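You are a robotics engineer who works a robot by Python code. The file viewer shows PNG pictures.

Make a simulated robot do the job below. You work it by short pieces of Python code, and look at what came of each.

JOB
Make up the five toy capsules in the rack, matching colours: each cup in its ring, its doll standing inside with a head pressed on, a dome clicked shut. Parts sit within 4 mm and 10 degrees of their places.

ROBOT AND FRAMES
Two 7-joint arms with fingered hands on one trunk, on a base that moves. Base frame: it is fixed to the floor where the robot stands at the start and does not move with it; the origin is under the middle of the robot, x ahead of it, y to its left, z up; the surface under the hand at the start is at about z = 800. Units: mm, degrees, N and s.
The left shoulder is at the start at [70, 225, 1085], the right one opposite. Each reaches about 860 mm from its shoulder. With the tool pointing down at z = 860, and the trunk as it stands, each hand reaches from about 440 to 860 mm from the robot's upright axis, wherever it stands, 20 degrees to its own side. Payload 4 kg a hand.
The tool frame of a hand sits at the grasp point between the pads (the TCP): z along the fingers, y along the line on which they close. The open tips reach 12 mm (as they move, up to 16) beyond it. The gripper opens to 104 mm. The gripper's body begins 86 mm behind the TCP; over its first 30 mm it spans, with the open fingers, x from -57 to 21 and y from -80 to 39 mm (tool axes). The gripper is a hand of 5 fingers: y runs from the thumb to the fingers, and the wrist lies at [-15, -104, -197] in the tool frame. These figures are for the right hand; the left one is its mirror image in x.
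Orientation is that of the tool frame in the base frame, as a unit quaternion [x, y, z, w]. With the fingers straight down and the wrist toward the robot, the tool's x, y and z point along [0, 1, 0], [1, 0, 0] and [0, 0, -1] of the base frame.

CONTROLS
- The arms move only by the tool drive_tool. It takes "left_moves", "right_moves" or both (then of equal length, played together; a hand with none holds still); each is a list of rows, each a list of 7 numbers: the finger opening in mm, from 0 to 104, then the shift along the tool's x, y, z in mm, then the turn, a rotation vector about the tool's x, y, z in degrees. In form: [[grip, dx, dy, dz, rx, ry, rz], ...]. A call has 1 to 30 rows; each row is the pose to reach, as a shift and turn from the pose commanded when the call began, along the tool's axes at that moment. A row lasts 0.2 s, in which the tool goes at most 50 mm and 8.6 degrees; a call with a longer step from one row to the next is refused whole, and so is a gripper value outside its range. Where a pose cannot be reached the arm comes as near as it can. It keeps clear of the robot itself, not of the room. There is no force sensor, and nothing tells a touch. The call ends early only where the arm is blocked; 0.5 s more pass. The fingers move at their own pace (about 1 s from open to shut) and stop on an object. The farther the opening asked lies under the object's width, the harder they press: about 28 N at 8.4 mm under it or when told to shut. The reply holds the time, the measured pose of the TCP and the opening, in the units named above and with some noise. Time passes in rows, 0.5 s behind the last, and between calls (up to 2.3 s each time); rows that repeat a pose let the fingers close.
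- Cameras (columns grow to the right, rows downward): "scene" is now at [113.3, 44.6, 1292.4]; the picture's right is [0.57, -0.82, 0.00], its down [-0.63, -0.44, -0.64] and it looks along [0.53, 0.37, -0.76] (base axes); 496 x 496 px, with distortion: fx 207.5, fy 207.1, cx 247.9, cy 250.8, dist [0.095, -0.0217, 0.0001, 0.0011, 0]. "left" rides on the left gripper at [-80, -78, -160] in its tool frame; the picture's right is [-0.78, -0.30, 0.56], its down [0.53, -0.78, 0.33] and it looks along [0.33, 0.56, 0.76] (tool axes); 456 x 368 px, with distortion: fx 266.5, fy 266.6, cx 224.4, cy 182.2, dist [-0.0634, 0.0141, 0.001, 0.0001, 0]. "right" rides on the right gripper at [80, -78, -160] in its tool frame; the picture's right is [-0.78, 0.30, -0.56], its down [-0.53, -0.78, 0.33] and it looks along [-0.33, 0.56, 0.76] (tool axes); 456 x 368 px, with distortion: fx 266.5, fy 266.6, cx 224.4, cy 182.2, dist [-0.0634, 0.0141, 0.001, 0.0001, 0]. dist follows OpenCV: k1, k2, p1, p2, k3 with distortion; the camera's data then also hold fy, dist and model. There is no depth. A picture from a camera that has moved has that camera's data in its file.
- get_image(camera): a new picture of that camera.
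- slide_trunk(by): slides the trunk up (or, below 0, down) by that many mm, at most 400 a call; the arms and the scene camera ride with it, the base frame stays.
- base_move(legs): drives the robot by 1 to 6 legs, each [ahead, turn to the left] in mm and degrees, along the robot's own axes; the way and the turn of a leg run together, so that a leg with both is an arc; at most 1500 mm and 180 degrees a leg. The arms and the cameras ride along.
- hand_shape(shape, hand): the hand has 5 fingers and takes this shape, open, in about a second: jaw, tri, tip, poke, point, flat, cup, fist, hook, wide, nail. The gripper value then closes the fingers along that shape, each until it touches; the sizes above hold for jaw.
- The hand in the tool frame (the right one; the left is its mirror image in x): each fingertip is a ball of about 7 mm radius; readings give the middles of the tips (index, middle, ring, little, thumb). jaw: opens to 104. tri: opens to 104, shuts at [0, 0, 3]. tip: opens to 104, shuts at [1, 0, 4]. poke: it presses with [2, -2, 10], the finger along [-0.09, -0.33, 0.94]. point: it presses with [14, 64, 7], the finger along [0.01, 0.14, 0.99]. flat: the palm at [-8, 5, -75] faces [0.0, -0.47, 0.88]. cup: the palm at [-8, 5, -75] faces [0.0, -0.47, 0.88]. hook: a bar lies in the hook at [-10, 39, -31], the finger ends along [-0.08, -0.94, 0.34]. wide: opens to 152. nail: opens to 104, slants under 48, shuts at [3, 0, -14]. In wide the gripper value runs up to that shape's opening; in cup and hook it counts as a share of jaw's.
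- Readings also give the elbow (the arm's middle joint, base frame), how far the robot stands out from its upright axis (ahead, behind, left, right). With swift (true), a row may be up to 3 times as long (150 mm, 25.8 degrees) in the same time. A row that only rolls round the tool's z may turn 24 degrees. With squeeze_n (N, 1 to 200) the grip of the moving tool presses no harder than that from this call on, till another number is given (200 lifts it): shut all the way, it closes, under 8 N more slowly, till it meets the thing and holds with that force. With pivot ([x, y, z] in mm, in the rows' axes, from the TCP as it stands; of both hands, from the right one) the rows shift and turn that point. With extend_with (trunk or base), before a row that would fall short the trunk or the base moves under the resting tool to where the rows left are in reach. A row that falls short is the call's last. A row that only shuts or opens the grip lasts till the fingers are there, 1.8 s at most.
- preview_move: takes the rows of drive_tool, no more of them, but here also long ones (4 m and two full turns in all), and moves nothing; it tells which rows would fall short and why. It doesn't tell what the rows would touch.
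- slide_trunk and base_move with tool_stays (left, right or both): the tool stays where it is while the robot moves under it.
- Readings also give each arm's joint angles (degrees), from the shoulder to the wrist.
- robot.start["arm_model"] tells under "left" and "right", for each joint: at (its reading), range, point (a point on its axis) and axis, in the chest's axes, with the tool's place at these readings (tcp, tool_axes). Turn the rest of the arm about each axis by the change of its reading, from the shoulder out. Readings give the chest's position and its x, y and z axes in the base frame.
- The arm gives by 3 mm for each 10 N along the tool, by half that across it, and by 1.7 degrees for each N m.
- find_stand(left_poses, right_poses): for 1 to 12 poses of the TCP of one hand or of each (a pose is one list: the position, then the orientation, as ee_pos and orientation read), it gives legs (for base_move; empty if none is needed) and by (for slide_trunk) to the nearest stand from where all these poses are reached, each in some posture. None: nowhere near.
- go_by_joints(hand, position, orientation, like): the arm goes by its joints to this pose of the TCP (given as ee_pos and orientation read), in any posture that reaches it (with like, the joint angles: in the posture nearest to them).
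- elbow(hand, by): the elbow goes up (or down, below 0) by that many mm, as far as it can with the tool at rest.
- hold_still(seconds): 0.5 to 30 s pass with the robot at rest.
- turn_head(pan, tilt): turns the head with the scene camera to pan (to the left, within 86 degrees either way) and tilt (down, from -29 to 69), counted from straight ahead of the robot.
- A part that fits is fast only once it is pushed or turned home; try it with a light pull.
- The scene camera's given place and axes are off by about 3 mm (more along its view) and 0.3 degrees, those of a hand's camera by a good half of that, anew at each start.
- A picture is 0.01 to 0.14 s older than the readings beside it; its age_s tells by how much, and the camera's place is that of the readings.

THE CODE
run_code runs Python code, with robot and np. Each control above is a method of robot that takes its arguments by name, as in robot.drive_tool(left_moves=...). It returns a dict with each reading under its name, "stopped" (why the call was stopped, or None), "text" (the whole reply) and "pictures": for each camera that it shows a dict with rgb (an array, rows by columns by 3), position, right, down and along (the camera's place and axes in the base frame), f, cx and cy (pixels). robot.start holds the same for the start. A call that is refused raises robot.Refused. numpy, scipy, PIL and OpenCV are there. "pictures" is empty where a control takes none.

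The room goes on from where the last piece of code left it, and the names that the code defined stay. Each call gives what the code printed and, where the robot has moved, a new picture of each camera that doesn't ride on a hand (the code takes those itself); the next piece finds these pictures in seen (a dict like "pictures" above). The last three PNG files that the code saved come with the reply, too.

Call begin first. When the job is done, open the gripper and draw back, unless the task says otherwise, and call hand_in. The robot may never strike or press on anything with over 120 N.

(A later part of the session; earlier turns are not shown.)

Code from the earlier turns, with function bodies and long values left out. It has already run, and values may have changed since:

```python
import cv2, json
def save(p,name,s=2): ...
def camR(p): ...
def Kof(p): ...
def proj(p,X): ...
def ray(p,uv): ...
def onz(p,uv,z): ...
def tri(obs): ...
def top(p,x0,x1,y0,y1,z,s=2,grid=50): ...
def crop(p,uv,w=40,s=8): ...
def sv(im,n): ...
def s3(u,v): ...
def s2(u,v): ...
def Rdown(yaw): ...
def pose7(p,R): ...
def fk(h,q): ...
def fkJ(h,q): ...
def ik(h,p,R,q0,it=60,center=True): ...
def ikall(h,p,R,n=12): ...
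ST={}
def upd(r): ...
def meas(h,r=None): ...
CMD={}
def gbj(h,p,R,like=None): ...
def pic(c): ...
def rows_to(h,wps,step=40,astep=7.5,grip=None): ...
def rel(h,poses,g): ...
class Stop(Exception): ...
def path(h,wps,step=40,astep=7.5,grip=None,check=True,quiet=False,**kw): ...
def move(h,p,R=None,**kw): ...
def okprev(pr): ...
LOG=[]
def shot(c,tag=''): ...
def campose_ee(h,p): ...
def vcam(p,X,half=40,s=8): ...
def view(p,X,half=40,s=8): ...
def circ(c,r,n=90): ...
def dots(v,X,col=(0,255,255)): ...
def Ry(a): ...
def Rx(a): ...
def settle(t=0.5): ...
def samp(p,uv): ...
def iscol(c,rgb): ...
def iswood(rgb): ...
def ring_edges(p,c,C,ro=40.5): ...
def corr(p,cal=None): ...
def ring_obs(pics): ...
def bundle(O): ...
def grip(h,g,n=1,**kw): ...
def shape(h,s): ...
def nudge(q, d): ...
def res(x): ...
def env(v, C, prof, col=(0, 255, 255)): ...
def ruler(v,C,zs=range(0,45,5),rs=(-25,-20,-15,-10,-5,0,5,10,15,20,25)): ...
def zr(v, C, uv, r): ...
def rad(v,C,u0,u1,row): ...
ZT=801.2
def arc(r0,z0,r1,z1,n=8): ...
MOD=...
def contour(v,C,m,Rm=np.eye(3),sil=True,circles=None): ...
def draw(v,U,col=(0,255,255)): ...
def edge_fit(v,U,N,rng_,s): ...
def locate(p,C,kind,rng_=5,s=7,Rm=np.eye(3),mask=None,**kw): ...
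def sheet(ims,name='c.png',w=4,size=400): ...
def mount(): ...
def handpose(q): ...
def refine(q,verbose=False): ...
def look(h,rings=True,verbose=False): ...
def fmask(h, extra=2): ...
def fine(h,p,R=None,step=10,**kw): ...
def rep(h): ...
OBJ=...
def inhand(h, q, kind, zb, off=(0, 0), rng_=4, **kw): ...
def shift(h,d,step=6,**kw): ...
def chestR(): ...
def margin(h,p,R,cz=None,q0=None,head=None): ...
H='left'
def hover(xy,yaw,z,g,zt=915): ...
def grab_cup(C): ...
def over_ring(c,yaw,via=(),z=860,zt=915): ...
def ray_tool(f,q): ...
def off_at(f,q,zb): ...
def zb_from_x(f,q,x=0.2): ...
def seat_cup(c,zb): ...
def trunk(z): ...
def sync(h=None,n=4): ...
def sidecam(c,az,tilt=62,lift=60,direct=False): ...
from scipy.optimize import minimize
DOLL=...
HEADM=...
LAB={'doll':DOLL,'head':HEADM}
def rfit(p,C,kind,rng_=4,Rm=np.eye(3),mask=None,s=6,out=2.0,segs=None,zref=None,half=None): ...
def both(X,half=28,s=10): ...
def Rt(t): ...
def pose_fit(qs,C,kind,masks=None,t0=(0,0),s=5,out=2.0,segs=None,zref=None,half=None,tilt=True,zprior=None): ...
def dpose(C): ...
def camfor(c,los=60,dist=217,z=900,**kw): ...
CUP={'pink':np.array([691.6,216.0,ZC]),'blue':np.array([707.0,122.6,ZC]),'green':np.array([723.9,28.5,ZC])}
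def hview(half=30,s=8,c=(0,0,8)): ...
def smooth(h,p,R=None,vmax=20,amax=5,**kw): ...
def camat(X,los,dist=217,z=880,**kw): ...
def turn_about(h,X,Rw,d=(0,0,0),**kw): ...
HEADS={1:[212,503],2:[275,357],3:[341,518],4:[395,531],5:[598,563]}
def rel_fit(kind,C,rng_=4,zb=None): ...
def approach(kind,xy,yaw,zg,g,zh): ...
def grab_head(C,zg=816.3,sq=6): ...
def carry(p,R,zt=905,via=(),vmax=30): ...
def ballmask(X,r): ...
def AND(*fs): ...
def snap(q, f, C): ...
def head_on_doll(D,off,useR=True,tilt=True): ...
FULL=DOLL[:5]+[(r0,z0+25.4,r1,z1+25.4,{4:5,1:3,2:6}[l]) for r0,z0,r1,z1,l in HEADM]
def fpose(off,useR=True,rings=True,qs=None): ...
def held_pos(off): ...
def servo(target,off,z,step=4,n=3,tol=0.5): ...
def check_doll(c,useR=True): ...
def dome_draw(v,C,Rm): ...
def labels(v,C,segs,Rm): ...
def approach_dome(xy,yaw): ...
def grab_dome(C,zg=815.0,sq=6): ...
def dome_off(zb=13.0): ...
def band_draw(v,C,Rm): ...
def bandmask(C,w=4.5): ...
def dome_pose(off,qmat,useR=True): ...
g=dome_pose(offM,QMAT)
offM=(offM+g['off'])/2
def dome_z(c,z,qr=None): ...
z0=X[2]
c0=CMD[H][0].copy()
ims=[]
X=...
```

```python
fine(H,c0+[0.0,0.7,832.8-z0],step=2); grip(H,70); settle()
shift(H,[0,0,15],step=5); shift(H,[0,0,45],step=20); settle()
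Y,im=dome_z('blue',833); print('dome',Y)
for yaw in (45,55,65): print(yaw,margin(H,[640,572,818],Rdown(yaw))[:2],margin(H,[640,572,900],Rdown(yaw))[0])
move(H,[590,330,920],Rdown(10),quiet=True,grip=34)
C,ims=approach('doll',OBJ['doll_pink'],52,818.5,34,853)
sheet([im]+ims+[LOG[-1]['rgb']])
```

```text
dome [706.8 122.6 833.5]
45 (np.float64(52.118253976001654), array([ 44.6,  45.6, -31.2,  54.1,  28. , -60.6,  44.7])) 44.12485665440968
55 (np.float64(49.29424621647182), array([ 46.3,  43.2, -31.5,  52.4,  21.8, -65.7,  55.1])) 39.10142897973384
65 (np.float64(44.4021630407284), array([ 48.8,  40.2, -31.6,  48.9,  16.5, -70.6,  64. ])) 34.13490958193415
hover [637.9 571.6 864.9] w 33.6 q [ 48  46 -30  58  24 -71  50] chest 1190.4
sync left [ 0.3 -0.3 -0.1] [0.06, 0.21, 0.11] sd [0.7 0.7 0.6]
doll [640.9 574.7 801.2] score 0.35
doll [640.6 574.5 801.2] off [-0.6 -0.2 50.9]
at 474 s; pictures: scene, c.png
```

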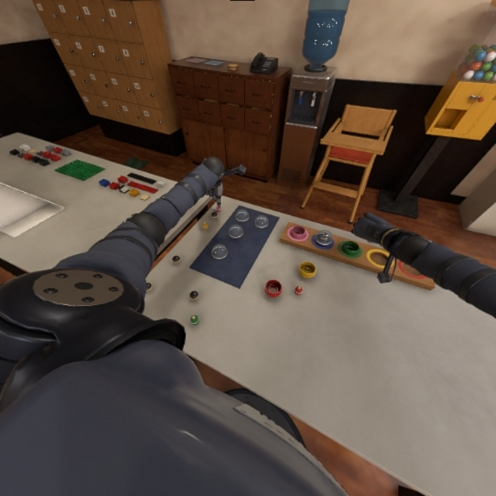

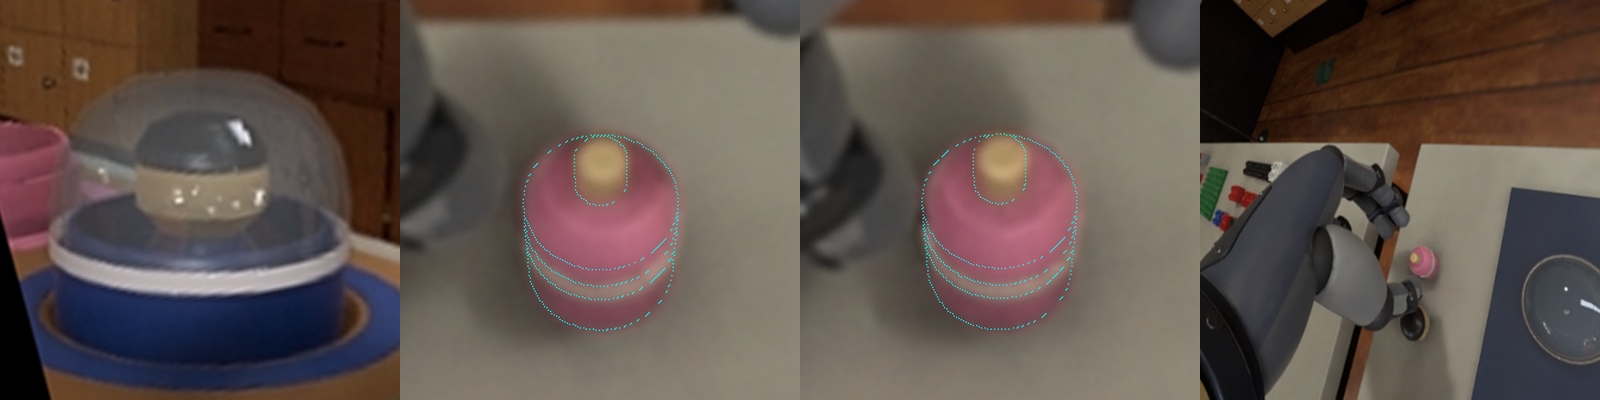

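```python
def grab_doll(C,zg=817.3,sq=5):
    R=CMD[H][1]; p=np.r_[C[:2],0]-R[:,1]*1.5
    fine(H,p+[0,0,838],step=8); fine(H,p+[0,0,zg],step=4); settle(); ims=[hview()]
    f0=rel_fit('doll',C,3); print('before',f0['off'])
    if np.linalg.norm(f0['off'][:2]-[0,1.5])>3: raise Stop('doll off centre')
    grip(H,8,squeeze_n=sq); settle(); rep(H); ims.append(hview())
    fine(H,p+[0,0,zg+5],step=3); settle(3); rep(H); ims.append(hview())
    return ims,f0['off']
ims,offB=grab_doll(C)
sheet(ims,size=500)
```

```text
before [-0.1  0.6 16.8]
left at [640.2 574.8 817.5] err [0.4 1.4 0.2] w 14.9 tips [[-7.9, 15.1, 4.3], [8.3, 15.7, 3.6], [-0.1, -16.3, 3.3]]
left at [638.8 573.9 821.8] err [-1.   0.5 -0.5] w 14.9 tips [[-7.9, 15.1, 4.3], [8.3, 15.7, 3.6], [-0.1, -16.3, 3.3]]
at 482 s; pictures: scene, c.png
```

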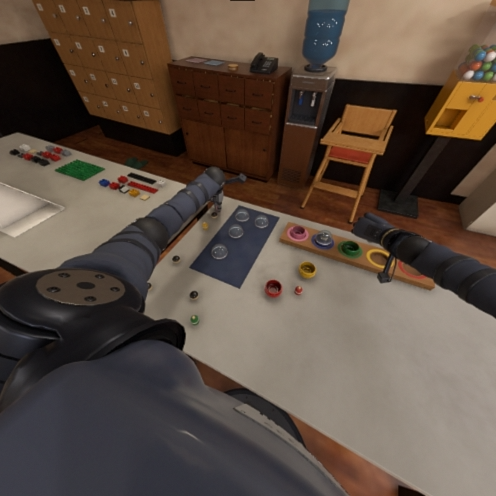

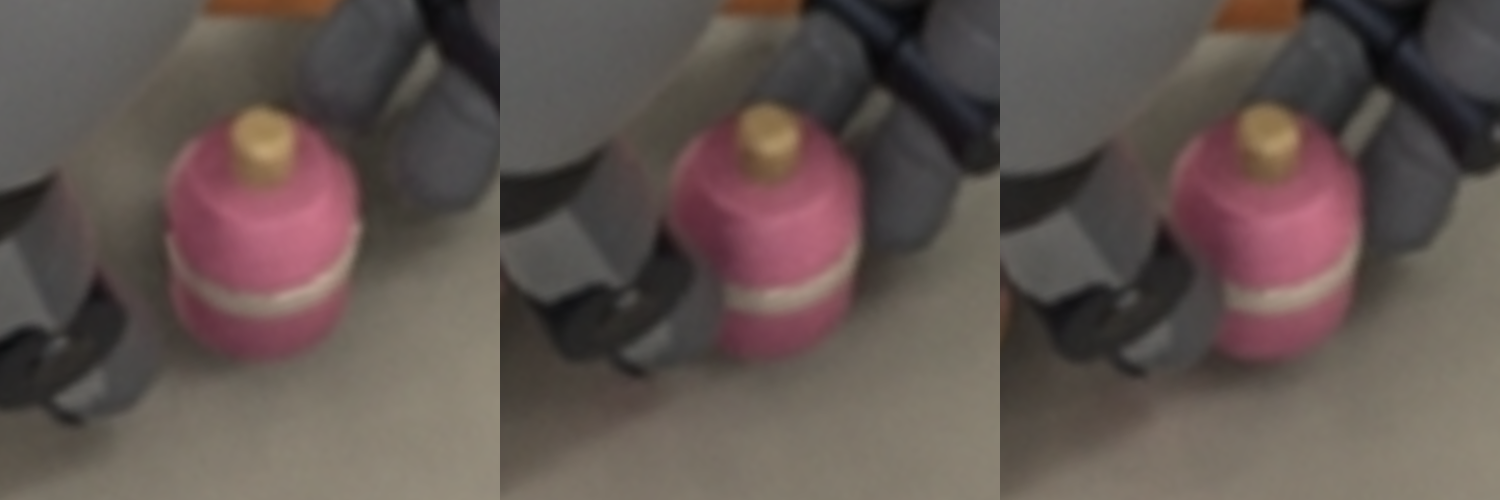

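```python
SPOT=np.array([500,215,ZT])
def spotcam(): sidecam([436,8,885],50)
def set_doll(off,yaw=-15,via=(),zt=880):
    R=Rdown(yaw); carry(SPOT+[0,0,10]-R@off,R,zt=zt,via=via,vmax=25)
    if ST['left_width']<11: raise Stop('lost')
    ql=look(H,False); qr=look('right',False); ph,Rh=handpose(ql); X=ph+Rh@off
    fs=[rfit(q,X,'doll',3,mask=fmask(H,.5)) for q in (ql,qr)]; X=tri([(f['v'],f['uv']) for f in fs])[0]-[0,0,20]
    g=pose_fit([ql,qr],X,'doll',[fmask(H,.5)]*2); print('doll',g['C'],g['t'],'off',Rh.T@(g['C']-ph),'by hand',(ph+Rh@off))
    return g
spotcam()
g=set_doll(np.array([0,1.2,16.5]))
sheet(g['ims'],size=500)
```

```text
right tcp [588.1 129.2 878.3] [ 66.  17. -95.  89.   8. -21.  -8.] elbow [362.9, -304.1, 1057.3]
doll [502.  214.6 812. ] [ 1.5 -1.8] off [-0.5  3.5 16.1] by hand [499.9 215.7 811.5]
at 494 s; pictures: scene, c.png
```

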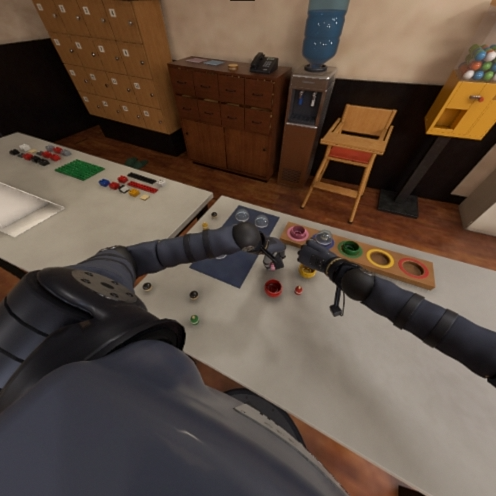

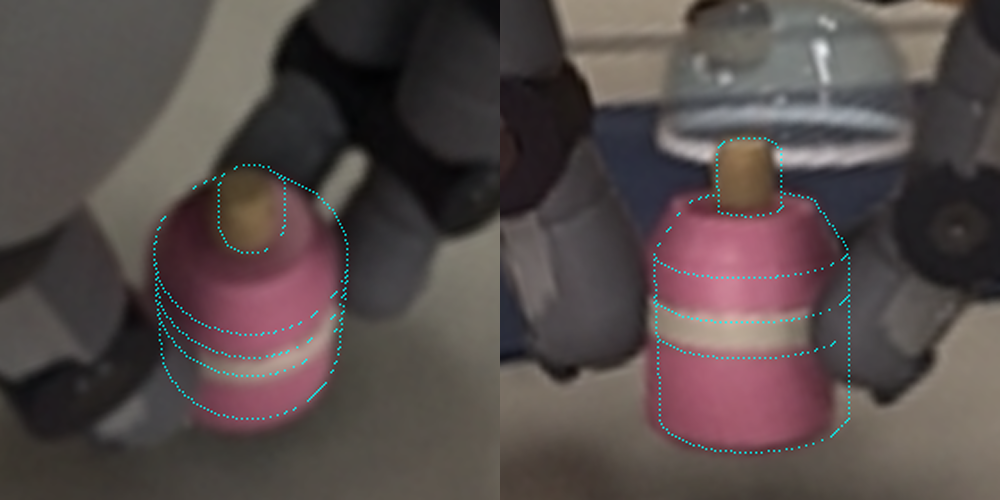

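```python
def release_doll(dz):
    shift(H,[0,0,dz+3],step=4); shift(H,[0,0,-3],step=1.5); settle(); rep(H)
    grip(H,34); settle(); shift(H,[0,0,25],step=6); shift(H,[0,0,20],step=15); settle()
    ql=look(H); qr=look('right',False); f=rfit(ql,SPOT,'doll',5,mask=fmask(H,1)); f2=rfit(qr,f['C'],'doll',4); print('stands at',f['C'],f2['C'])
    return f['C'],[f['im'],f2['im']]
D,ims=release_doll(-11.2)
grip(H,40)
C,ims2=approach('head',HEADS[5],25,816.8,40,845)
sheet(ims+ims2)
```

```text
left at [497.6 216.2 816.5] err [-1.2  0.9  0. ] w 16.5 tips [[-9.4, 15.4, 4.0], [8.2, 13.7, 4.1], [-0.5, -16.5, 3.4]]
stands at [500.1 215.5 801.2] [500.2 216.9 801.2]
hover [598.  564.6 859.2] w 39.3 q [ 34  57 -25  71  45 -59  25] chest 1190.4
sync left [-0.2  1.2  1.2] [0.11, 0.09, -0.23] sd [0.7 0.7 0.9]
head [597.3 563.  801.2] score 0.29
head [597.2 563.8 801.2] off [ 0.9  1.4 43.7]
at 510 s; pictures: scene, c.png
```

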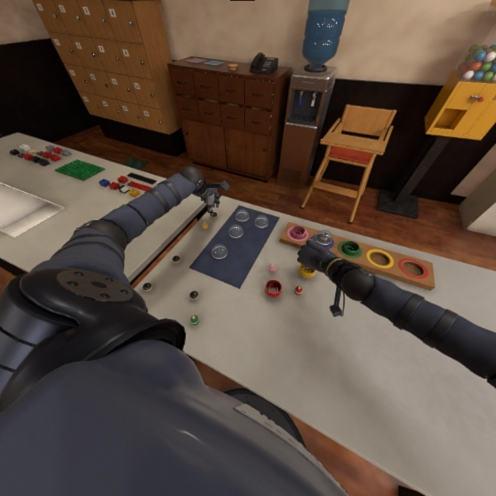

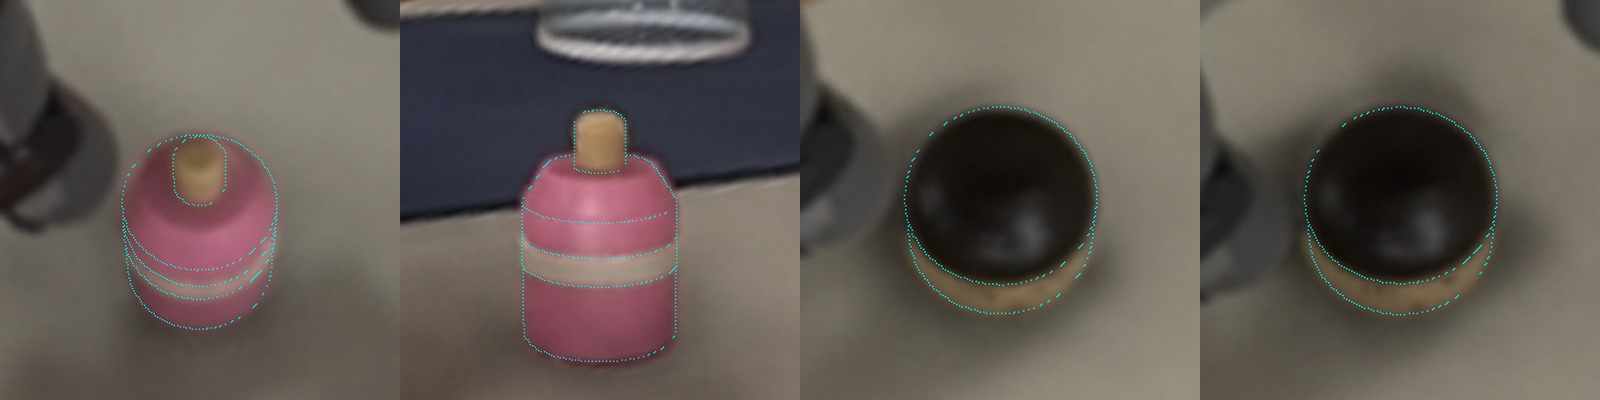

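```python
def head_over(D,zb,yaw=-15,via=()):
    if not 15<ST['left_width']<26: raise Stop('no head')
    R=Rdown(yaw); off=np.array([0.6,1.9,zb])
    carry(D+[0,0,42]-R@off,R,zt=880,via=via,vmax=28)
    if not 15<ST['left_width']<26: raise Stop('lost head')
    g=head_on_doll(D,off); ims=g['ims']; off=g['off']
    if np.abs(g['e'][:2]).max()>5 or np.abs(g['t']).max()>6: sheet(ims); raise Stop('check head')
    shift(H,[-g['e'][0],-g['e'][1],35.5-g['e'][2]],step=3); settle()
    for i in range(3):
        g=head_on_doll(D,off); off=(off+g['off'])/2
        if np.linalg.norm(g['e'][:2])<0.9: break
        shift(H,[-.7*g['e'][0],-.7*g['e'][1],0.7*(35-g['e'][2])]); settle()
    g['off']=off; return g
ims,offH=grab_head(C,zg=816.6)
g=head_over(D,offH[2])
sheet(ims[2:]+g['ims'],w=5,size=330)
```

```text
before [ 1.3  1.3 14.8]
left at [597.2 561.3 815.8] err [ 0.7 -1.7 -0.8] w 19.3 tips [[-8.9, 15.6, 3.7], [9.5, 15.8, 5.3], [0.4, -17.0, 3.3]]
left at [595.6 562.5 821.8] err [-0.9 -0.5  0.2] w 19.3 tips [[-9.4, 15.9, 3.3], [9.5, 15.8, 5.3], [1.7, -17.9, 2.5]]
head-doll [ 7.1  6.9 44.5] tilt [3.2 7. ] off [ 2.9 -0.9 16.3] hand-cmd [9.2 4.  3.9] w 17.8
Traceback (most recent call last):
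  File "code79", line 16, in <module>
    g=head_over(D,offH[2])
  File "code79", line 8, in head_over
    if np.abs(g['e'][:2]).max()>5 or np.abs(g['t']).max()>6: sheet(ims); raise Stop('check head')
                                                                         ^^^^^^^^^^^^^^^^^^^^^^^^
Stop: check head
at 525 s; pictures: scene, c.png
```

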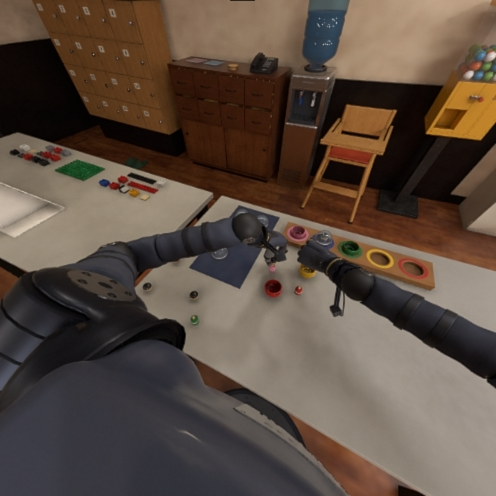

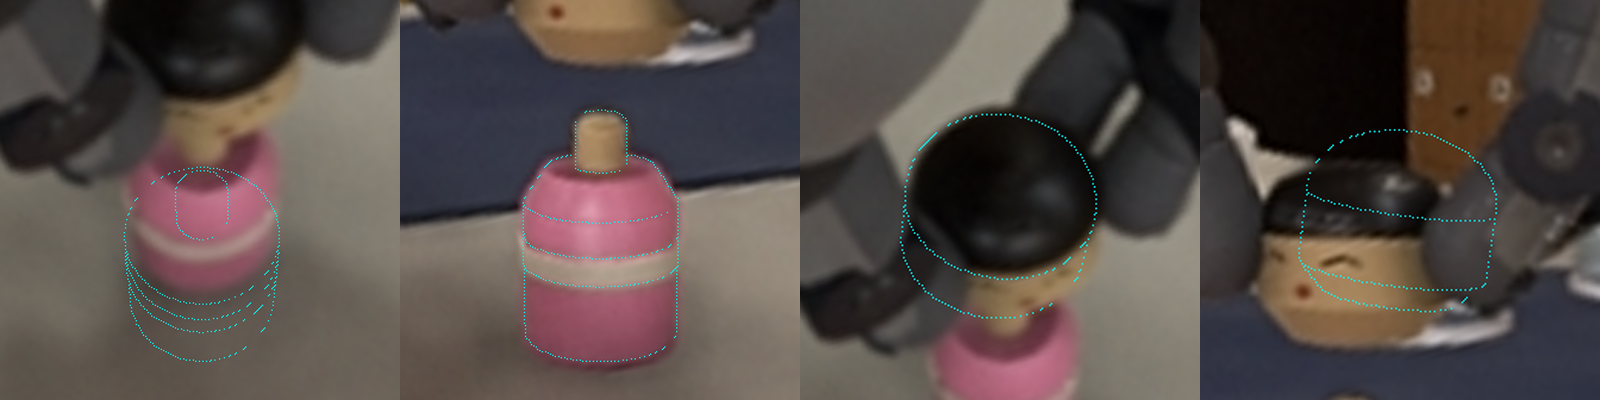

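```python
import inspect
def rfit(p,C,kind,rng_=4,Rm=np.eye(3),mask=None,s=6,out=2.0,segs=None,zref=None,half=None,prior=0.02):
    m=MOD[kind]; C=np.array(C,float); segs=segs or LAB[kind]; zref=m['zref'] if zref is None else zref; edge=False
    for it in range(2):
        Xr=C+Rm[:,2]*zref; v=view(p,Xr,(half or m['half'])+2,s); n=v['n']
        px=np.linalg.norm(Xr-p['position'])/266.5*s; sig=px*(1.05 if p['cam']=='left' else 0.6)
        M=labels(v,C,segs,Rm); Ls=[l for l in np.unique(M)]
        B=np.stack([cv2.GaussianBlur(cv2.resize((M==l).astype(np.float32),(n,n),interpolation=cv2.INTER_AREA),(0,0),sig) for l in Ls],-1)
        ins=cv2.resize((M>0).astype(np.uint8),(n,n),interpolation=cv2.INTER_NEAREST)
        reg=cv2.dilate(ins,cv2.getStructuringElement(cv2.MORPH_ELLIPSE,(int(2*out*s)+1,)*2))>0
        yy,xx=np.nonzero(reg); k=(yy%2==0)&(xx%2==0); U=np.c_[xx[k],yy[k]].astype(float)
        if mask is not None: U=U[mask(v,U)]
        b=B[U[:,1].astype(int),U[:,0].astype(int)]; X=(U-n/2)/(10*s)
        A=np.hstack([b,b*X[:,:1],b*X[:,1:]]); Pi=np.linalg.solve(A.T@A+1e-3*np.eye(A.shape[1]),A.T)
        im=v['rgb'].astype(np.float32); im=(im/255)**1.5*255
        R_=rng_*s if it==0 else s*.6
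        def cost(d):
            Q=(U+d).astype(np.float32)[:,None]; y=cv2.remap(im,Q[...,0],Q[...,1],cv2.INTER_LINEAR,borderMode=cv2.BORDER_REPLICATE)[:,0]
            r=y-A@(Pi@y); y0=y-y.mean(0)
            return np.sqrt((r*r).sum(1)+25).mean()/np.sqrt((y0*y0).sum(1)+25).mean()+(prior*(d@d)/R_**2 if it==0 else 0)+max(0,np.abs(d).max()-R_)
        g=np.arange(-R_,R_+.01,s*.3 if it else s*.5)
        D=np.stack(np.meshgrid(g,g),-1).reshape(-1,2); d=D[np.argmin([cost(d) for d in D])]
        r=minimize(cost,d,method='Nelder-Mead',options=dict(xatol=.1,fatol=1e-5,initial_simplex=[d,d+[1.5,0],d+[0,1.5]])); d=r.x
        if it==1 and np.abs(d).max()>R_-.1: edge=True
        uv=proj(v,Xr)+d; C=onz(v,uv,Xr[2])-Rm[:,2]*zref
    if edge: print('   (fit of %s in %s at its bound)'%(kind,p['cam']))
    M1=cv2.resize(M,(n,n),interpolation=cv2.INTER_NEAREST); e=(M1!=np.roll(M1,1,0))|(M1!=np.roll(M1,1,1)); yy,xx=np.nonzero(e); k=(xx+yy)%3==0
    im=v['rgb'].copy(); im[np.clip(np.round(yy[k]+d[1]-.5).astype(int),0,n-1),np.clip(np.round(xx[k]+d[0]-.5).astype(int),0,n-1)]=(0,255,255)
    return dict(C=C,score=r.fun,v=v,uv=uv,im=im,zref=zref,edge=edge)
def head_on_doll(D,off,tilt=True):
    Hc=CMD[H][0]+CMD[H][1]@off; qs=[];ims=[]
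    for h in (H,'right'):
        q=look(h,rings=False); f=rfit(q,D,'doll',2.5,mask=AND(fmask(H,1),ballmask(Hc+[0,0,10],15))); q2,s=snap(q,f,D); qs.append(q2); ims.append(f['im'])
    ph,Rh=handpose(qs[0]); Hc=ph+Rh@off
    fs=[rfit(q,Hc,'head',2.5,mask=fmask(H,0.5),out=1.2) for q in qs]; H0=tri([(f['v'],f['uv']) for f in fs])[0]-[0,0,12]
    g=pose_fit(qs,H0,'head',[fmask(H,0.5)]*2,out=1.2,tilt=tilt)
    g['off']=Rh.T@(g['C']-ph); g['e']=g['C']-D; g['ims']=ims+g['ims']; g['qs']=qs
    print('head-doll',g['e'],'(upright',H0-D,') tilt',g['t'],'off',g['off'],'hand-cmd',ph-CMD[H][0],'w',ST[H+'_width']); return g
g=head_on_doll(D,np.array([0.6,1.9,14.8]))
sheet(g['ims'])
```

```text
(fit of head in right at its bound)
head-doll [ 2.3 -0.3 41.7] (upright [ 2.1  0.4 41.7] ) tilt [-2.9 -1.7] off [ 1.2  2.5 14.5] hand-cmd [ 1.6 -0.8 -0.6] w 17.8
at 525 s; pictures: c.png
```

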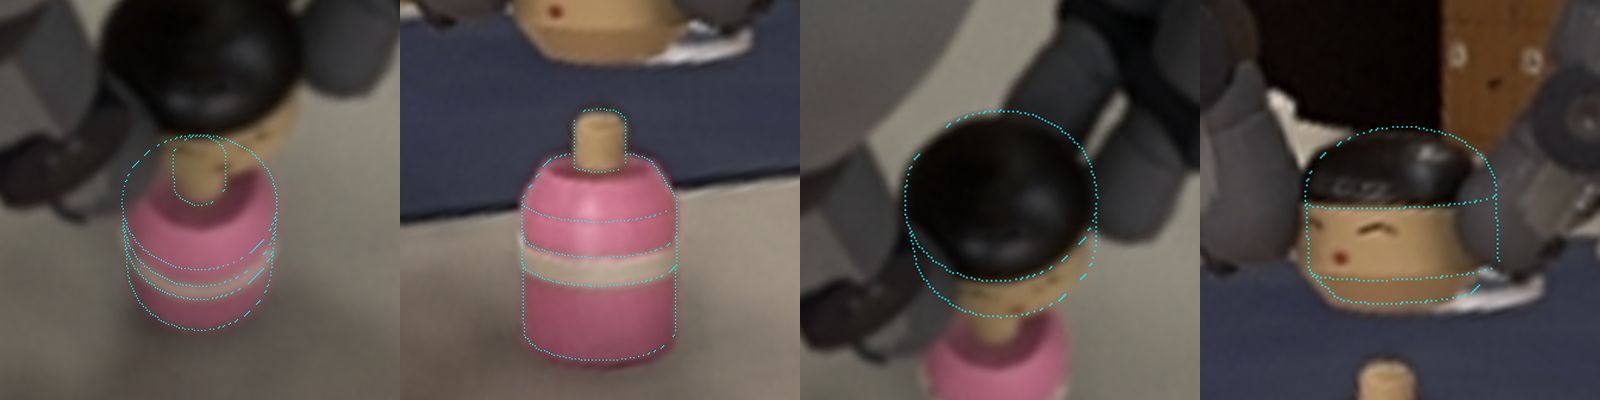

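```python
shift(H,[-1.3,0.2,-6.2],step=3); settle()
g=head_on_doll(D,np.array([0.8,1.9,14.8]))
v=view(g['qs'][1],D+[0,0,36],22,14); dots(v,[D+[0,0,z] for z in np.arange(20,60,1.)])
sheet(g['ims'][2:]+[v['rgb']],size=560)
```

```text
head-doll [ 1.3 -0.4 35.3] (upright [ 1.3  0.3 35.7] ) tilt [-4.6  0. ] off [ 1.3  1.8 15.3] hand-cmd [ 2.6 -1.3 -0. ] w 17.8
at 526 s; pictures: scene, c.png
```

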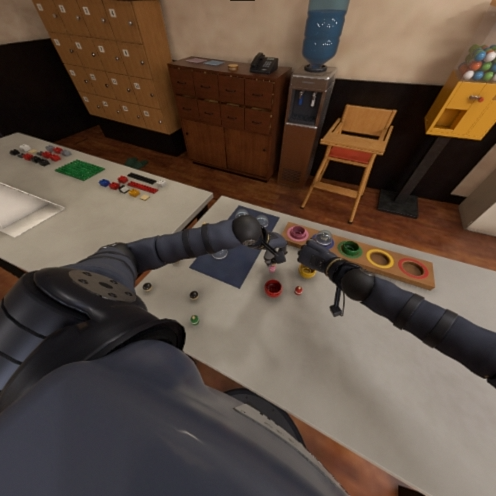

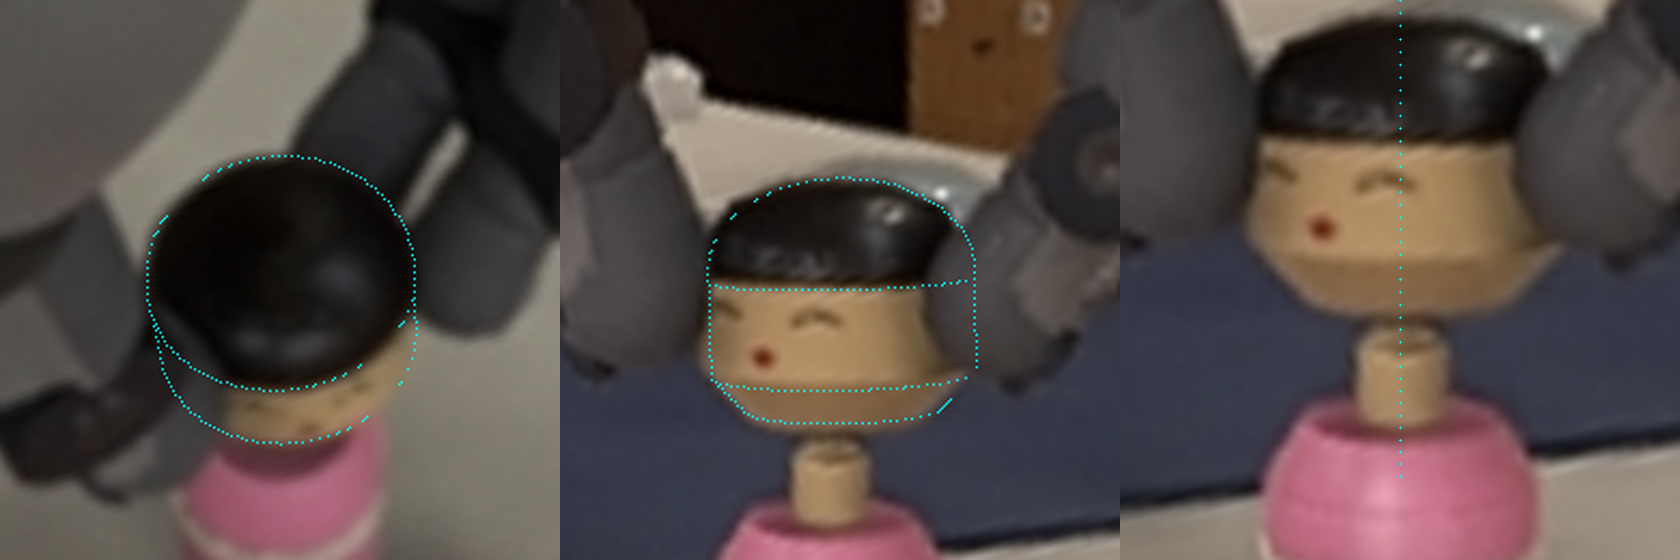

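```python
HEADM[0]=(8.2,-0.5,12.5,3.9,4); HEADM[1]=(12.5,3.9,12.5,12.3,1)
FULL[:]=DOLL[:5]+[(r0,z0+25.4,r1,z1+25.4,{4:5,1:3,2:6}[l]) for r0,z0,r1,z1,l in HEADM]
def side_head(D,zguess):
    q=look('right',False); f=rfit(q,D,'doll',2.5,segs=DOLL[:4],mask=AND(fmask(H,1),ballmask(D+[0,0,35],15)),out=1.5); q2,s=snap(q,f,D)
    X=D+[0,0,zguess]; g=rfit(q2,X,'head',3,mask=fmask(H,.5),out=1.0,prior=0.005); d=ray(g['v'],g['uv'])[0]; o=q2['position']; t=((X-o)[:2]@d[:2])/(d[:2]@d[:2]); Y=o+t*d-[0,0,12]-D
    return Y,view(q2,D+[0,0,27],28,8)['rgb']
def press_head(D,g):
    z=g['e'][2]; ims=[]; zc=z; zh=z
    def stepto(zn,st=1.3):
        nonlocal zc,zh
        shift(H,[0,0,zn-zc],step=st); zc=zn; settle(); Y,im=side_head(D,max(zn,min(zh,31) -1,25.4)); zh=Y[2]; ims.append(im)
        print('cmd %.1f'%zn,'head',Y,'give',(meas(H)[0]-CMD[H][0])[2].round(1),'w',ST['left_width'])
        if np.abs(Y[:2]).max()>2.5: sheet(ims[-4:]); raise Stop('head off')
    stepto(30); stepto(27.5)
    grip(H,10,squeeze_n=18)
    for zn in (25,22.5,20.5,19):
        stepto(zn)
    while zh>26.2 and zc>15: stepto(zc-1.5)
    if zh>26.2: sheet(ims[-4:]); raise Stop('head not home')
    return ims,zc
shift(H,[-0.7,0.1,0]); settle()
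ims,zc=press_head(D,g)
sheet(ims,w=3)
```

```text
(fit of doll in right at its bound)
cmd 30.0 head [-3.1  0.9 32.2] give 0.1 w 19.6
Traceback (most recent call last):
  File "code82", line 23, in <module>
    ims,zc=press_head(D,g)
           ~~~~~~~~~~^^^^^
  File "code82", line 15, in press_head
    stepto(30); stepto(27.5)
    ~~~~~~^^^^
  File "code82", line 14, in stepto
    if np.abs(Y[:2]).max()>2.5: sheet(ims[-4:]); raise Stop('head off')
                                                 ^^^^^^^^^^^^^^^^^^^^^^
Stop: head off
at 529 s; pictures: scene, c.png
```

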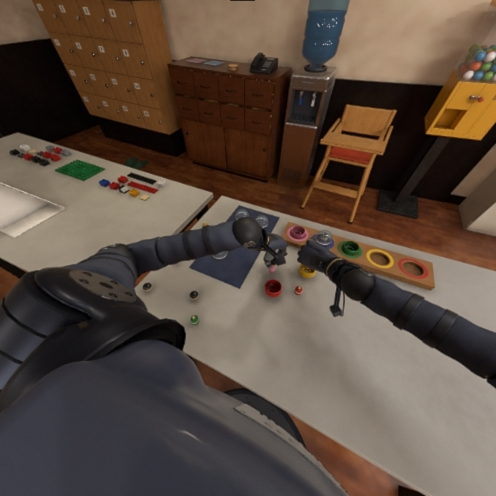

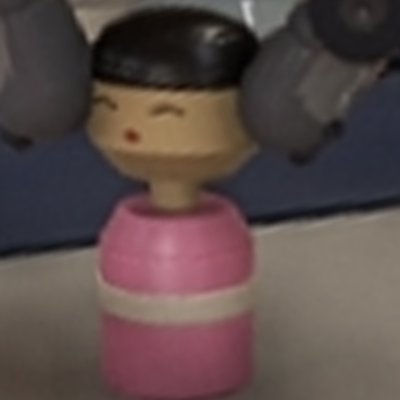

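```python
def side_head(D,zguess):
    q=look('right',False); f=rfit(q,D,'doll',2.0,segs=DOLL[:5],mask=AND(fmask(H,0),ballmask(D+[0,0,zguess+10],13)),out=1.5); q2,s=snap(q,f,D)
    X=D+[0,0,zguess]; g=rfit(q2,X,'head',2.5,mask=fmask(H,.5),out=1.0,prior=0.01); d=ray(g['v'],g['uv'])[0]; o=q2['position']; t=((X-o)[:2]@d[:2])/(d[:2]@d[:2]); Y=o+t*d-[0,0,12]-D
    return Y,view(q2,D+[0,0,27],28,8)['rgb']
def press_head(D,z,zh=None):
    ims=[]; zc=z; zh=zh or z
    def stepto(zn,st=1.3):
        nonlocal zc,zh
        if zn>=zc-0.1: return
        shift(H,[0,0,zn-zc],step=st); zc=zn; settle(); Y,im=side_head(D,max(zn,min(zh,32) -1.3,25.4)); zh=Y[2]; ims.append(im)
        print('cmd %.1f'%zn,'head',Y,'give',(meas(H)[0]-CMD[H][0])[2].round(1),'w',ST['left_width'])
        if np.abs(Y[:2]).max()>2.5: sheet(ims[-4:]); raise Stop('head off')
    stepto(30); stepto(27.5)
    grip(H,10,squeeze_n=18)
    for zn in (25,22.5,20.5,19):
        stepto(zn)
    while zh>26.2 and zc>15: stepto(zc-1.5)
    if zh>26.2: sheet(ims[-4:]); raise Stop('head not home')
    return ims,zc
print(side_head(D,31)[0])
ims,zc=press_head(D,30,32)
sheet(ims,w=3)
```

```text
(fit of doll in right at its bound)
[ 1.7 -0.5 31.2]
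   (fit of doll in right at its bound)
cmd 27.5 head [ 1.  -0.3 30.7] give 0.2 w 20.3
   (fit of doll in right at its bound)
cmd 25.0 head [ 1.8 -0.5 29.8] give 1.4 w 18.3
   (fit of doll in right at its bound)
cmd 22.5 head [-0.6  0.2 28.8] give 3.4 w 18.2
   (fit of doll in right at its bound)
cmd 20.5 head [-1.5  0.4 26.9] give 2.1 w 18.2
   (fit of doll in right at its bound)
   (fit of head in right at its bound)
cmd 19.0 head [-2.4  0.7 27.3] give 3.4 w 18.3
   (fit of doll in right at its bound)
   (fit of head in right at its bound)
cmd 17.5 head [-2.5  0.7 27.6] give 4.5 w 18.9
Traceback (most recent call last):
  File "code83", line 22, in <module>
    ims,zc=press_head(D,30,32)
           ~~~~~~~~~~^^^^^^^^^
  File "code83", line 18, in press_head
    while zh>26.2 and zc>15: stepto(zc-1.5)
                             ~~~~~~^^^^^^^^
  File "code83", line 13, in stepto
    if np.abs(Y[:2]).max()>2.5: sheet(ims[-4:]); raise Stop('head off')
                                                 ^^^^^^^^^^^^^^^^^^^^^^
Stop: head off
at 537 s; pictures: scene, c.png
```

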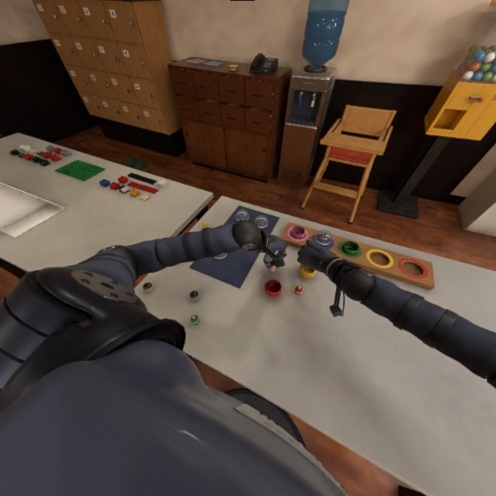

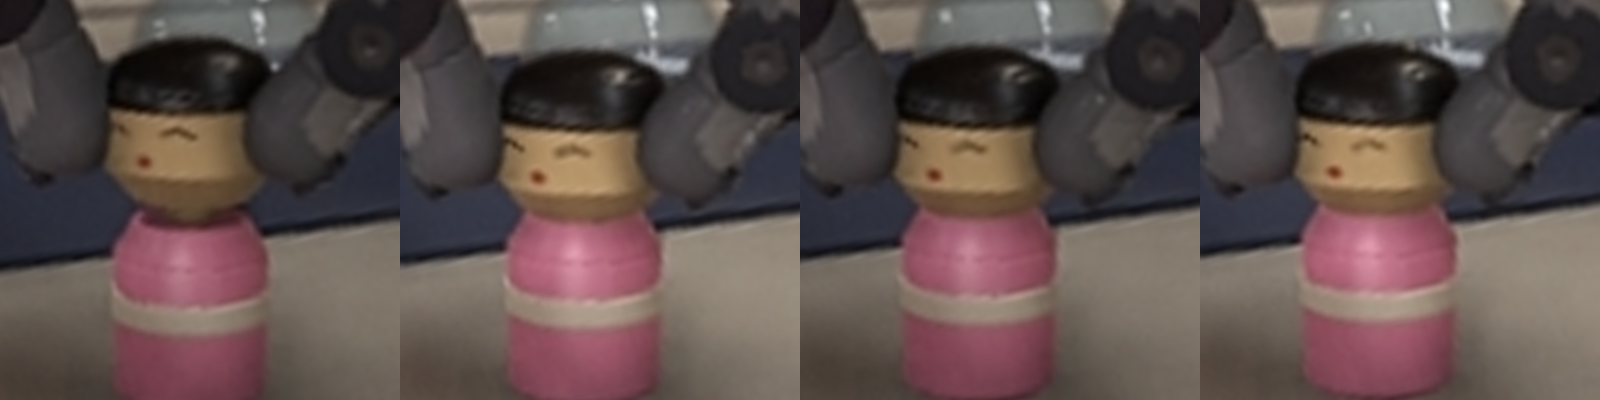

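```python
def regrip_full(D):
    shift(H,[0,0,4.5],step=2); grip(H,32); settle()
    shift(H,[0,0,ZT+25.4+15.5-CMD[H][0][2]],step=2); settle()
    ql=look(H,False); qr=look('right',False)
    fl=rfit(ql,D,'full',3,mask=fmask(H,.5),out=1.5,s=5); fr=rfit(qr,D,'full',4,mask=fmask(H,0),out=1.5,s=5); ph,Rh=handpose(ql); off=Rh.T@(fl['C']-ph)
    print('doll',fl['C'],fr['C'],'off',off)
    return off,[fl['im'],fr['im']],qr
off,ims,qr=regrip_full(D)
f=rfit(qr,D,'doll',4.0,segs=DOLL[:5],mask=AND(fmask(H,0),ballmask(D+[0,0,35.4],13)),out=1.5); print(f['C'],D)
sheet(ims+[f['im']],size=560)
```

```text
doll [499.3 214.6 801.2] [498.4 216.  801.2] off [ 2.4  1.8 40.8]
   (fit of doll in right at its bound)
[501.3 207.3 801.2] [500.1 215.5 801.2]
at 541 s; pictures: scene, c.png
```

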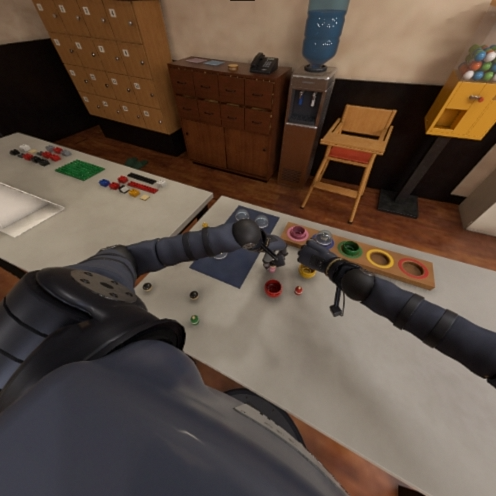

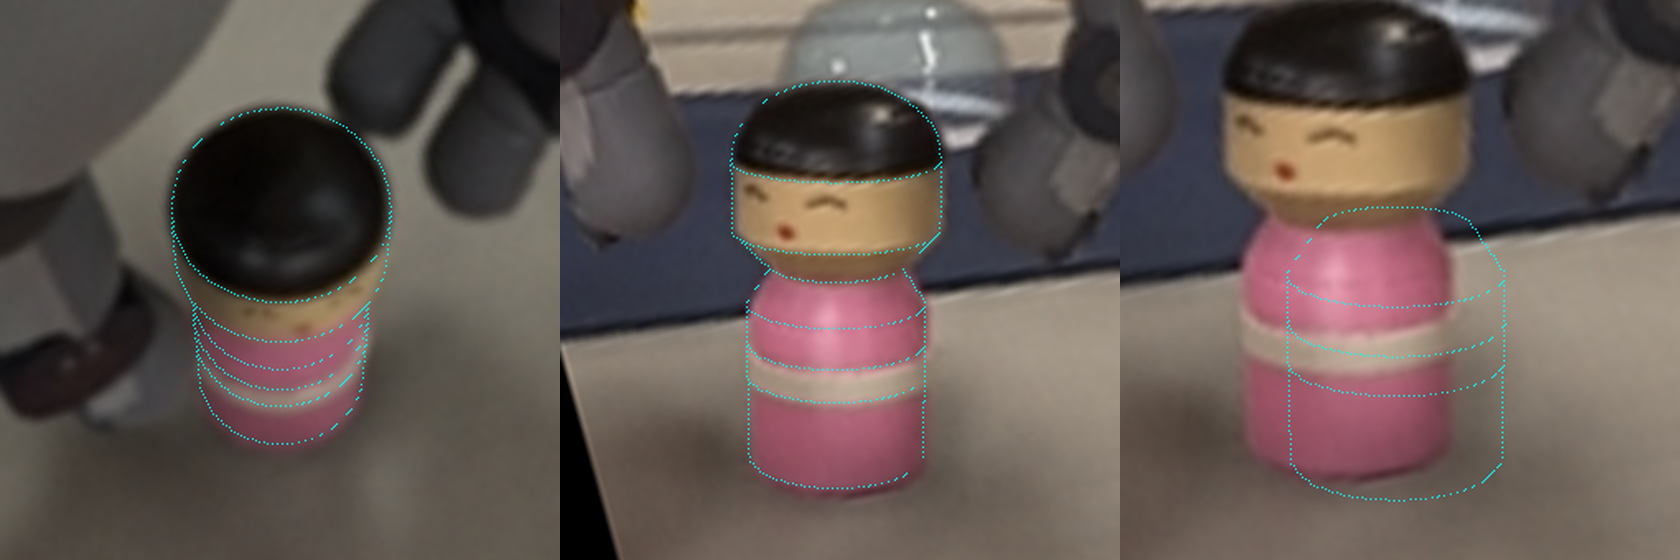

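```python
def rfit(p,C,kind,rng_=4,Rm=np.eye(3),mask=None,s=6,out=2.0,segs=None,zref=None,half=None,prior=0.02):
    m=MOD[kind]; C=np.array(C,float); segs=segs or LAB[kind]; zref=m['zref'] if zref is None else zref; edge=False
    for it in range(2):
        Xr=C+Rm[:,2]*zref; v=view(p,Xr,(half or m['half'])+2,s); n=v['n']
        px=np.linalg.norm(Xr-p['position'])/266.5*s; sig=px*(1.05 if p['cam']=='left' else 0.6)
        M=labels(v,C,segs,Rm); Ls=[l for l in np.unique(M)]
        B=np.stack([cv2.GaussianBlur(cv2.resize((M==l).astype(np.float32),(n,n),interpolation=cv2.INTER_AREA),(0,0),sig) for l in Ls],-1)
        ins=cv2.resize((M>0).astype(np.uint8),(n,n),interpolation=cv2.INTER_NEAREST)
        reg=cv2.dilate(ins,cv2.getStructuringElement(cv2.MORPH_ELLIPSE,(int(2*out*s)+1,)*2))>0
        yy,xx=np.nonzero(reg); k=(yy%2==0)&(xx%2==0); U=np.c_[xx[k],yy[k]].astype(float)
        if mask is not None: U=U[mask(v,U)]
        b=B[U[:,1].astype(int),U[:,0].astype(int)]; X=(U-n/2)/(10*s)
        A=np.hstack([b,b*X[:,:1],b*X[:,1:]]); Pi=np.linalg.solve(A.T@A+1e-3*np.eye(A.shape[1]),A.T)
        im=v['rgb'].astype(np.float32); im=(im/255)**1.5*255
        R_=rng_*s if it==0 else s*.6
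        def raw(d):
            Q=(U+d).astype(np.float32)[:,None]; y=cv2.remap(im,Q[...,0],Q[...,1],cv2.INTER_LINEAR,borderMode=cv2.BORDER_REPLICATE)[:,0]
            r=y-A@(Pi@y); return np.sqrt((r*r).sum(1)+25).mean(),y
        _,y=raw(np.zeros(2)); y0=y-y.mean(0); den=np.sqrt((y0*y0).sum(1)+25).mean()
        def cost(d):
            c,y=raw(d)
            if kind=='dome': y0=y-y.mean(0); c=c*den/np.sqrt((y0*y0).sum(1)+25).mean()
            return c/den+(prior*(d@d)/R_**2 if it==0 else 0)+max(0,np.abs(d).max()-R_)
        g=np.arange(-R_,R_+.01,s*.3 if it else s*.5)
        D=np.stack(np.meshgrid(g,g),-1).reshape(-1,2); d=D[np.argmin([cost(d) for d in D])]
        r=minimize(cost,d,method='Nelder-Mead',options=dict(xatol=.1,fatol=1e-5,initial_simplex=[d,d+[1.5,0],d+[0,1.5]])); d=r.x
        if it==1 and np.abs(d).max()>R_-.1: edge=True
        uv=proj(v,Xr)+d; C=onz(v,uv,Xr[2])-Rm[:,2]*zref
    if edge: print('   (fit of %s in %s at its bound)'%(kind,p['cam']))
    M1=cv2.resize(M,(n,n),interpolation=cv2.INTER_NEAREST); e=(M1!=np.roll(M1,1,0))|(M1!=np.roll(M1,1,1)); yy,xx=np.nonzero(e); k=(xx+yy)%3==0
    im=v['rgb'].copy(); im[np.clip(np.round(yy[k]+d[1]-.5).astype(int),0,n-1),np.clip(np.round(xx[k]+d[0]-.5).astype(int),0,n-1)]=(0,255,255)
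    return dict(C=C,score=r.fun,v=v,uv=uv,im=im,zref=zref,edge=edge)
f=rfit(qr,D,'doll',4.0,segs=DOLL[:5],mask=AND(fmask(H,0),ballmask(D+[0,0,35.4],13)),out=1.5); print(f['C'],side_head(D,25.4)[0])
def lift_full(off):
    R=CMD[H][1]; e=np.r_[off[0]-0.8,off[1]-1.5,0]; shift(H,R@e*0.8+[0,0,40.6-off[2]]); settle()
    grip(H,10,squeeze_n=8); settle(); rep(H); shift(H,[0,0,5],step=2); settle(2)
    g=fpose(np.array([0.8,1.8,40.5]),rings=False)
    if g['C'][2]<ZT+2.5: sheet(g['ims']); raise Stop('doll did not come')
    return g
g=lift_full(off)
sheet([f['im']]+g['ims'],size=560)
```

```text
(fit of doll in right at its bound)
   (fit of doll in right at its bound)
[501.1 207.3 801.2] [-0.3  0.1 25.7]
left at [497.5 214.9 841. ] err [ 0.8 -2.  -0.9] w 21.5 tips [[-8.8, 17.2, 2.7], [8.7, 17.7, 3.3], [-0.3, -16.7, 2.6]]
doll (upright fit) [500.  217.2 807.4] | free [499.4 217.6 807.6] tilt [1.1 1.6] off [ 1.3  1.1 39.8] hand-cmd [ 1.3 -0.1  0.5] w 21.5
at 547 s; pictures: scene, c.png
```

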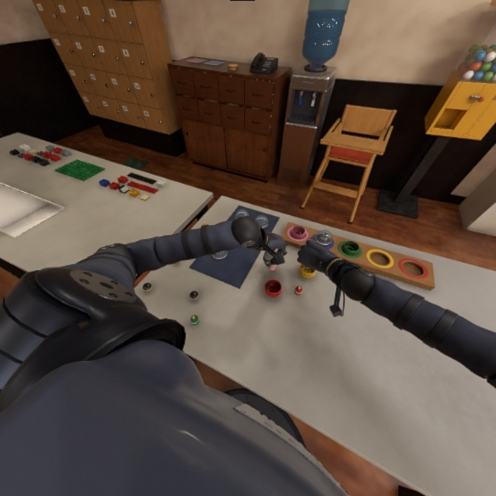

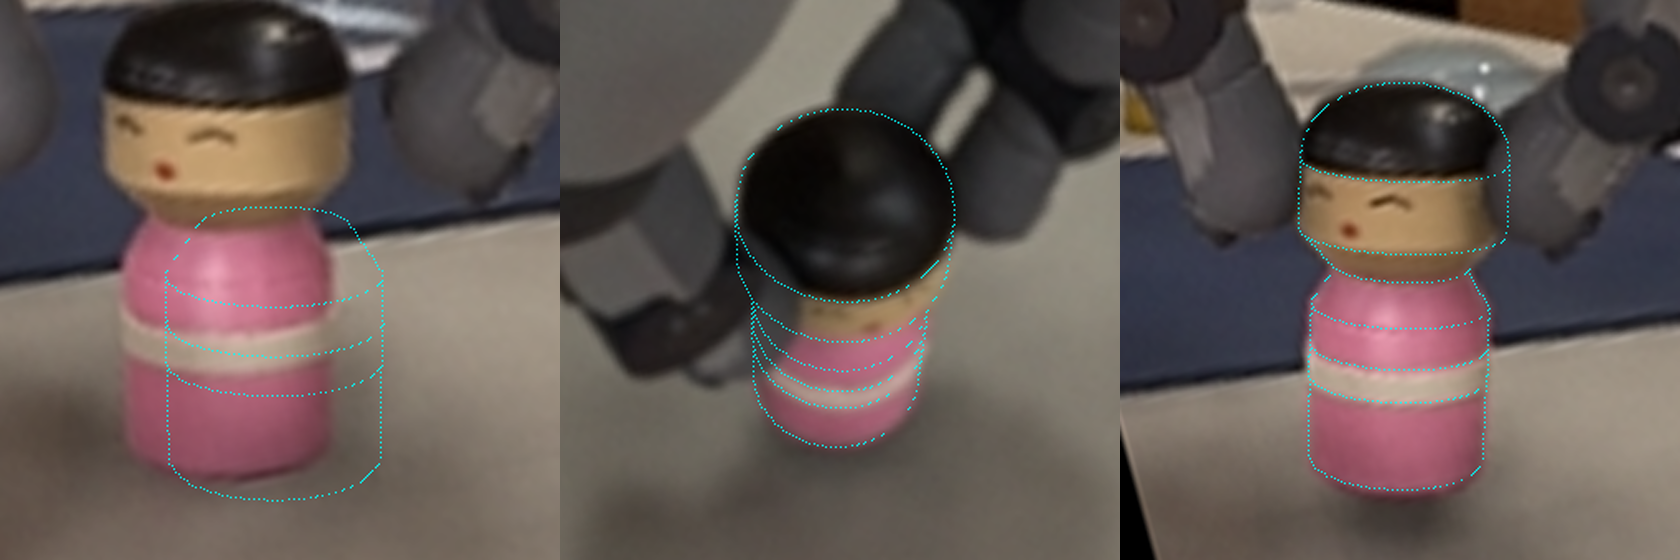

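```python
def mean_off(g):
    ph,Rh=handpose(g['qs'][0]); return (g['off']+Rh.T@(g['C0']-ph))/2
def doll_over_cup(c,off,yaw,via=(),zt=915):
    R=Rdown(yaw); p=np.r_[CUP[c][:2],846]-R@off
    carry(p,R,zt=zt,via=via,vmax=25)
    if not 15<ST['left_width']<26: raise Stop('lost doll')
    g=fpose(off); cs=[locate(q,CUP[c],'cup',2,mask=AND(fmask(H),ballmask(g['C']+[0,0,10],16),ballmask(g['C']+[0,0,35],16)))['C'] for q in g['qs']]
    print('cup',CUP[c],cs,[q['nring'] for q in g['qs']]); return g
offD=mean_off(g)
smooth(H,CMD[H][0]+[-10,45,60],vmax=15)
camfor('pink',los=56,z=912)
g=doll_over_cup('pink',offD,-25,via=[([560,290,915],Rdown(-20))])
sheet(g['ims']+[LOG[-1]['rgb']],size=560)
# offline look at the body-only fit
v=view(qr,D+[0,0,20],28,6); U=np.stack(np.meshgrid(np.arange(0,336,4),np.arange(0,336,4)),-1).reshape(-1,2).astype(float)
print(len(DOLL),DOLL[:5],ballmask(D+[0,0,35.4],13)(v,U).mean())
```

```text
right tcp [749.2 111.  905.1] [ 73.   2. -95.  54.  22. -15. -10.] elbow [385.9, -217.6, 1094.0]
doll (upright fit) [691.8 216.6 845.5] | free [690.8 216.4 845.4] tilt [0.5 2.4] off [ 0.3  0.6 40.4] hand-cmd [ 0.4  1.  -0.1] w 20.3
cup [691.6 216.  807.5] [array([691.6, 215.6, 807.5]), array([691.9, 215.6, 807.5])] [206, 164]
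7 [(10.3, 0, 10.8, 0.6, 1), (10.8, 0.6, 10.8, 11, 1), (10.9, 11, 10.9, 15, 2), (10.8, 15, 10.8, 20, 1), (10.8, 20, 7.5, 25, 4)] 0.8235544217687075
at 559 s; pictures: scene, c.png
```

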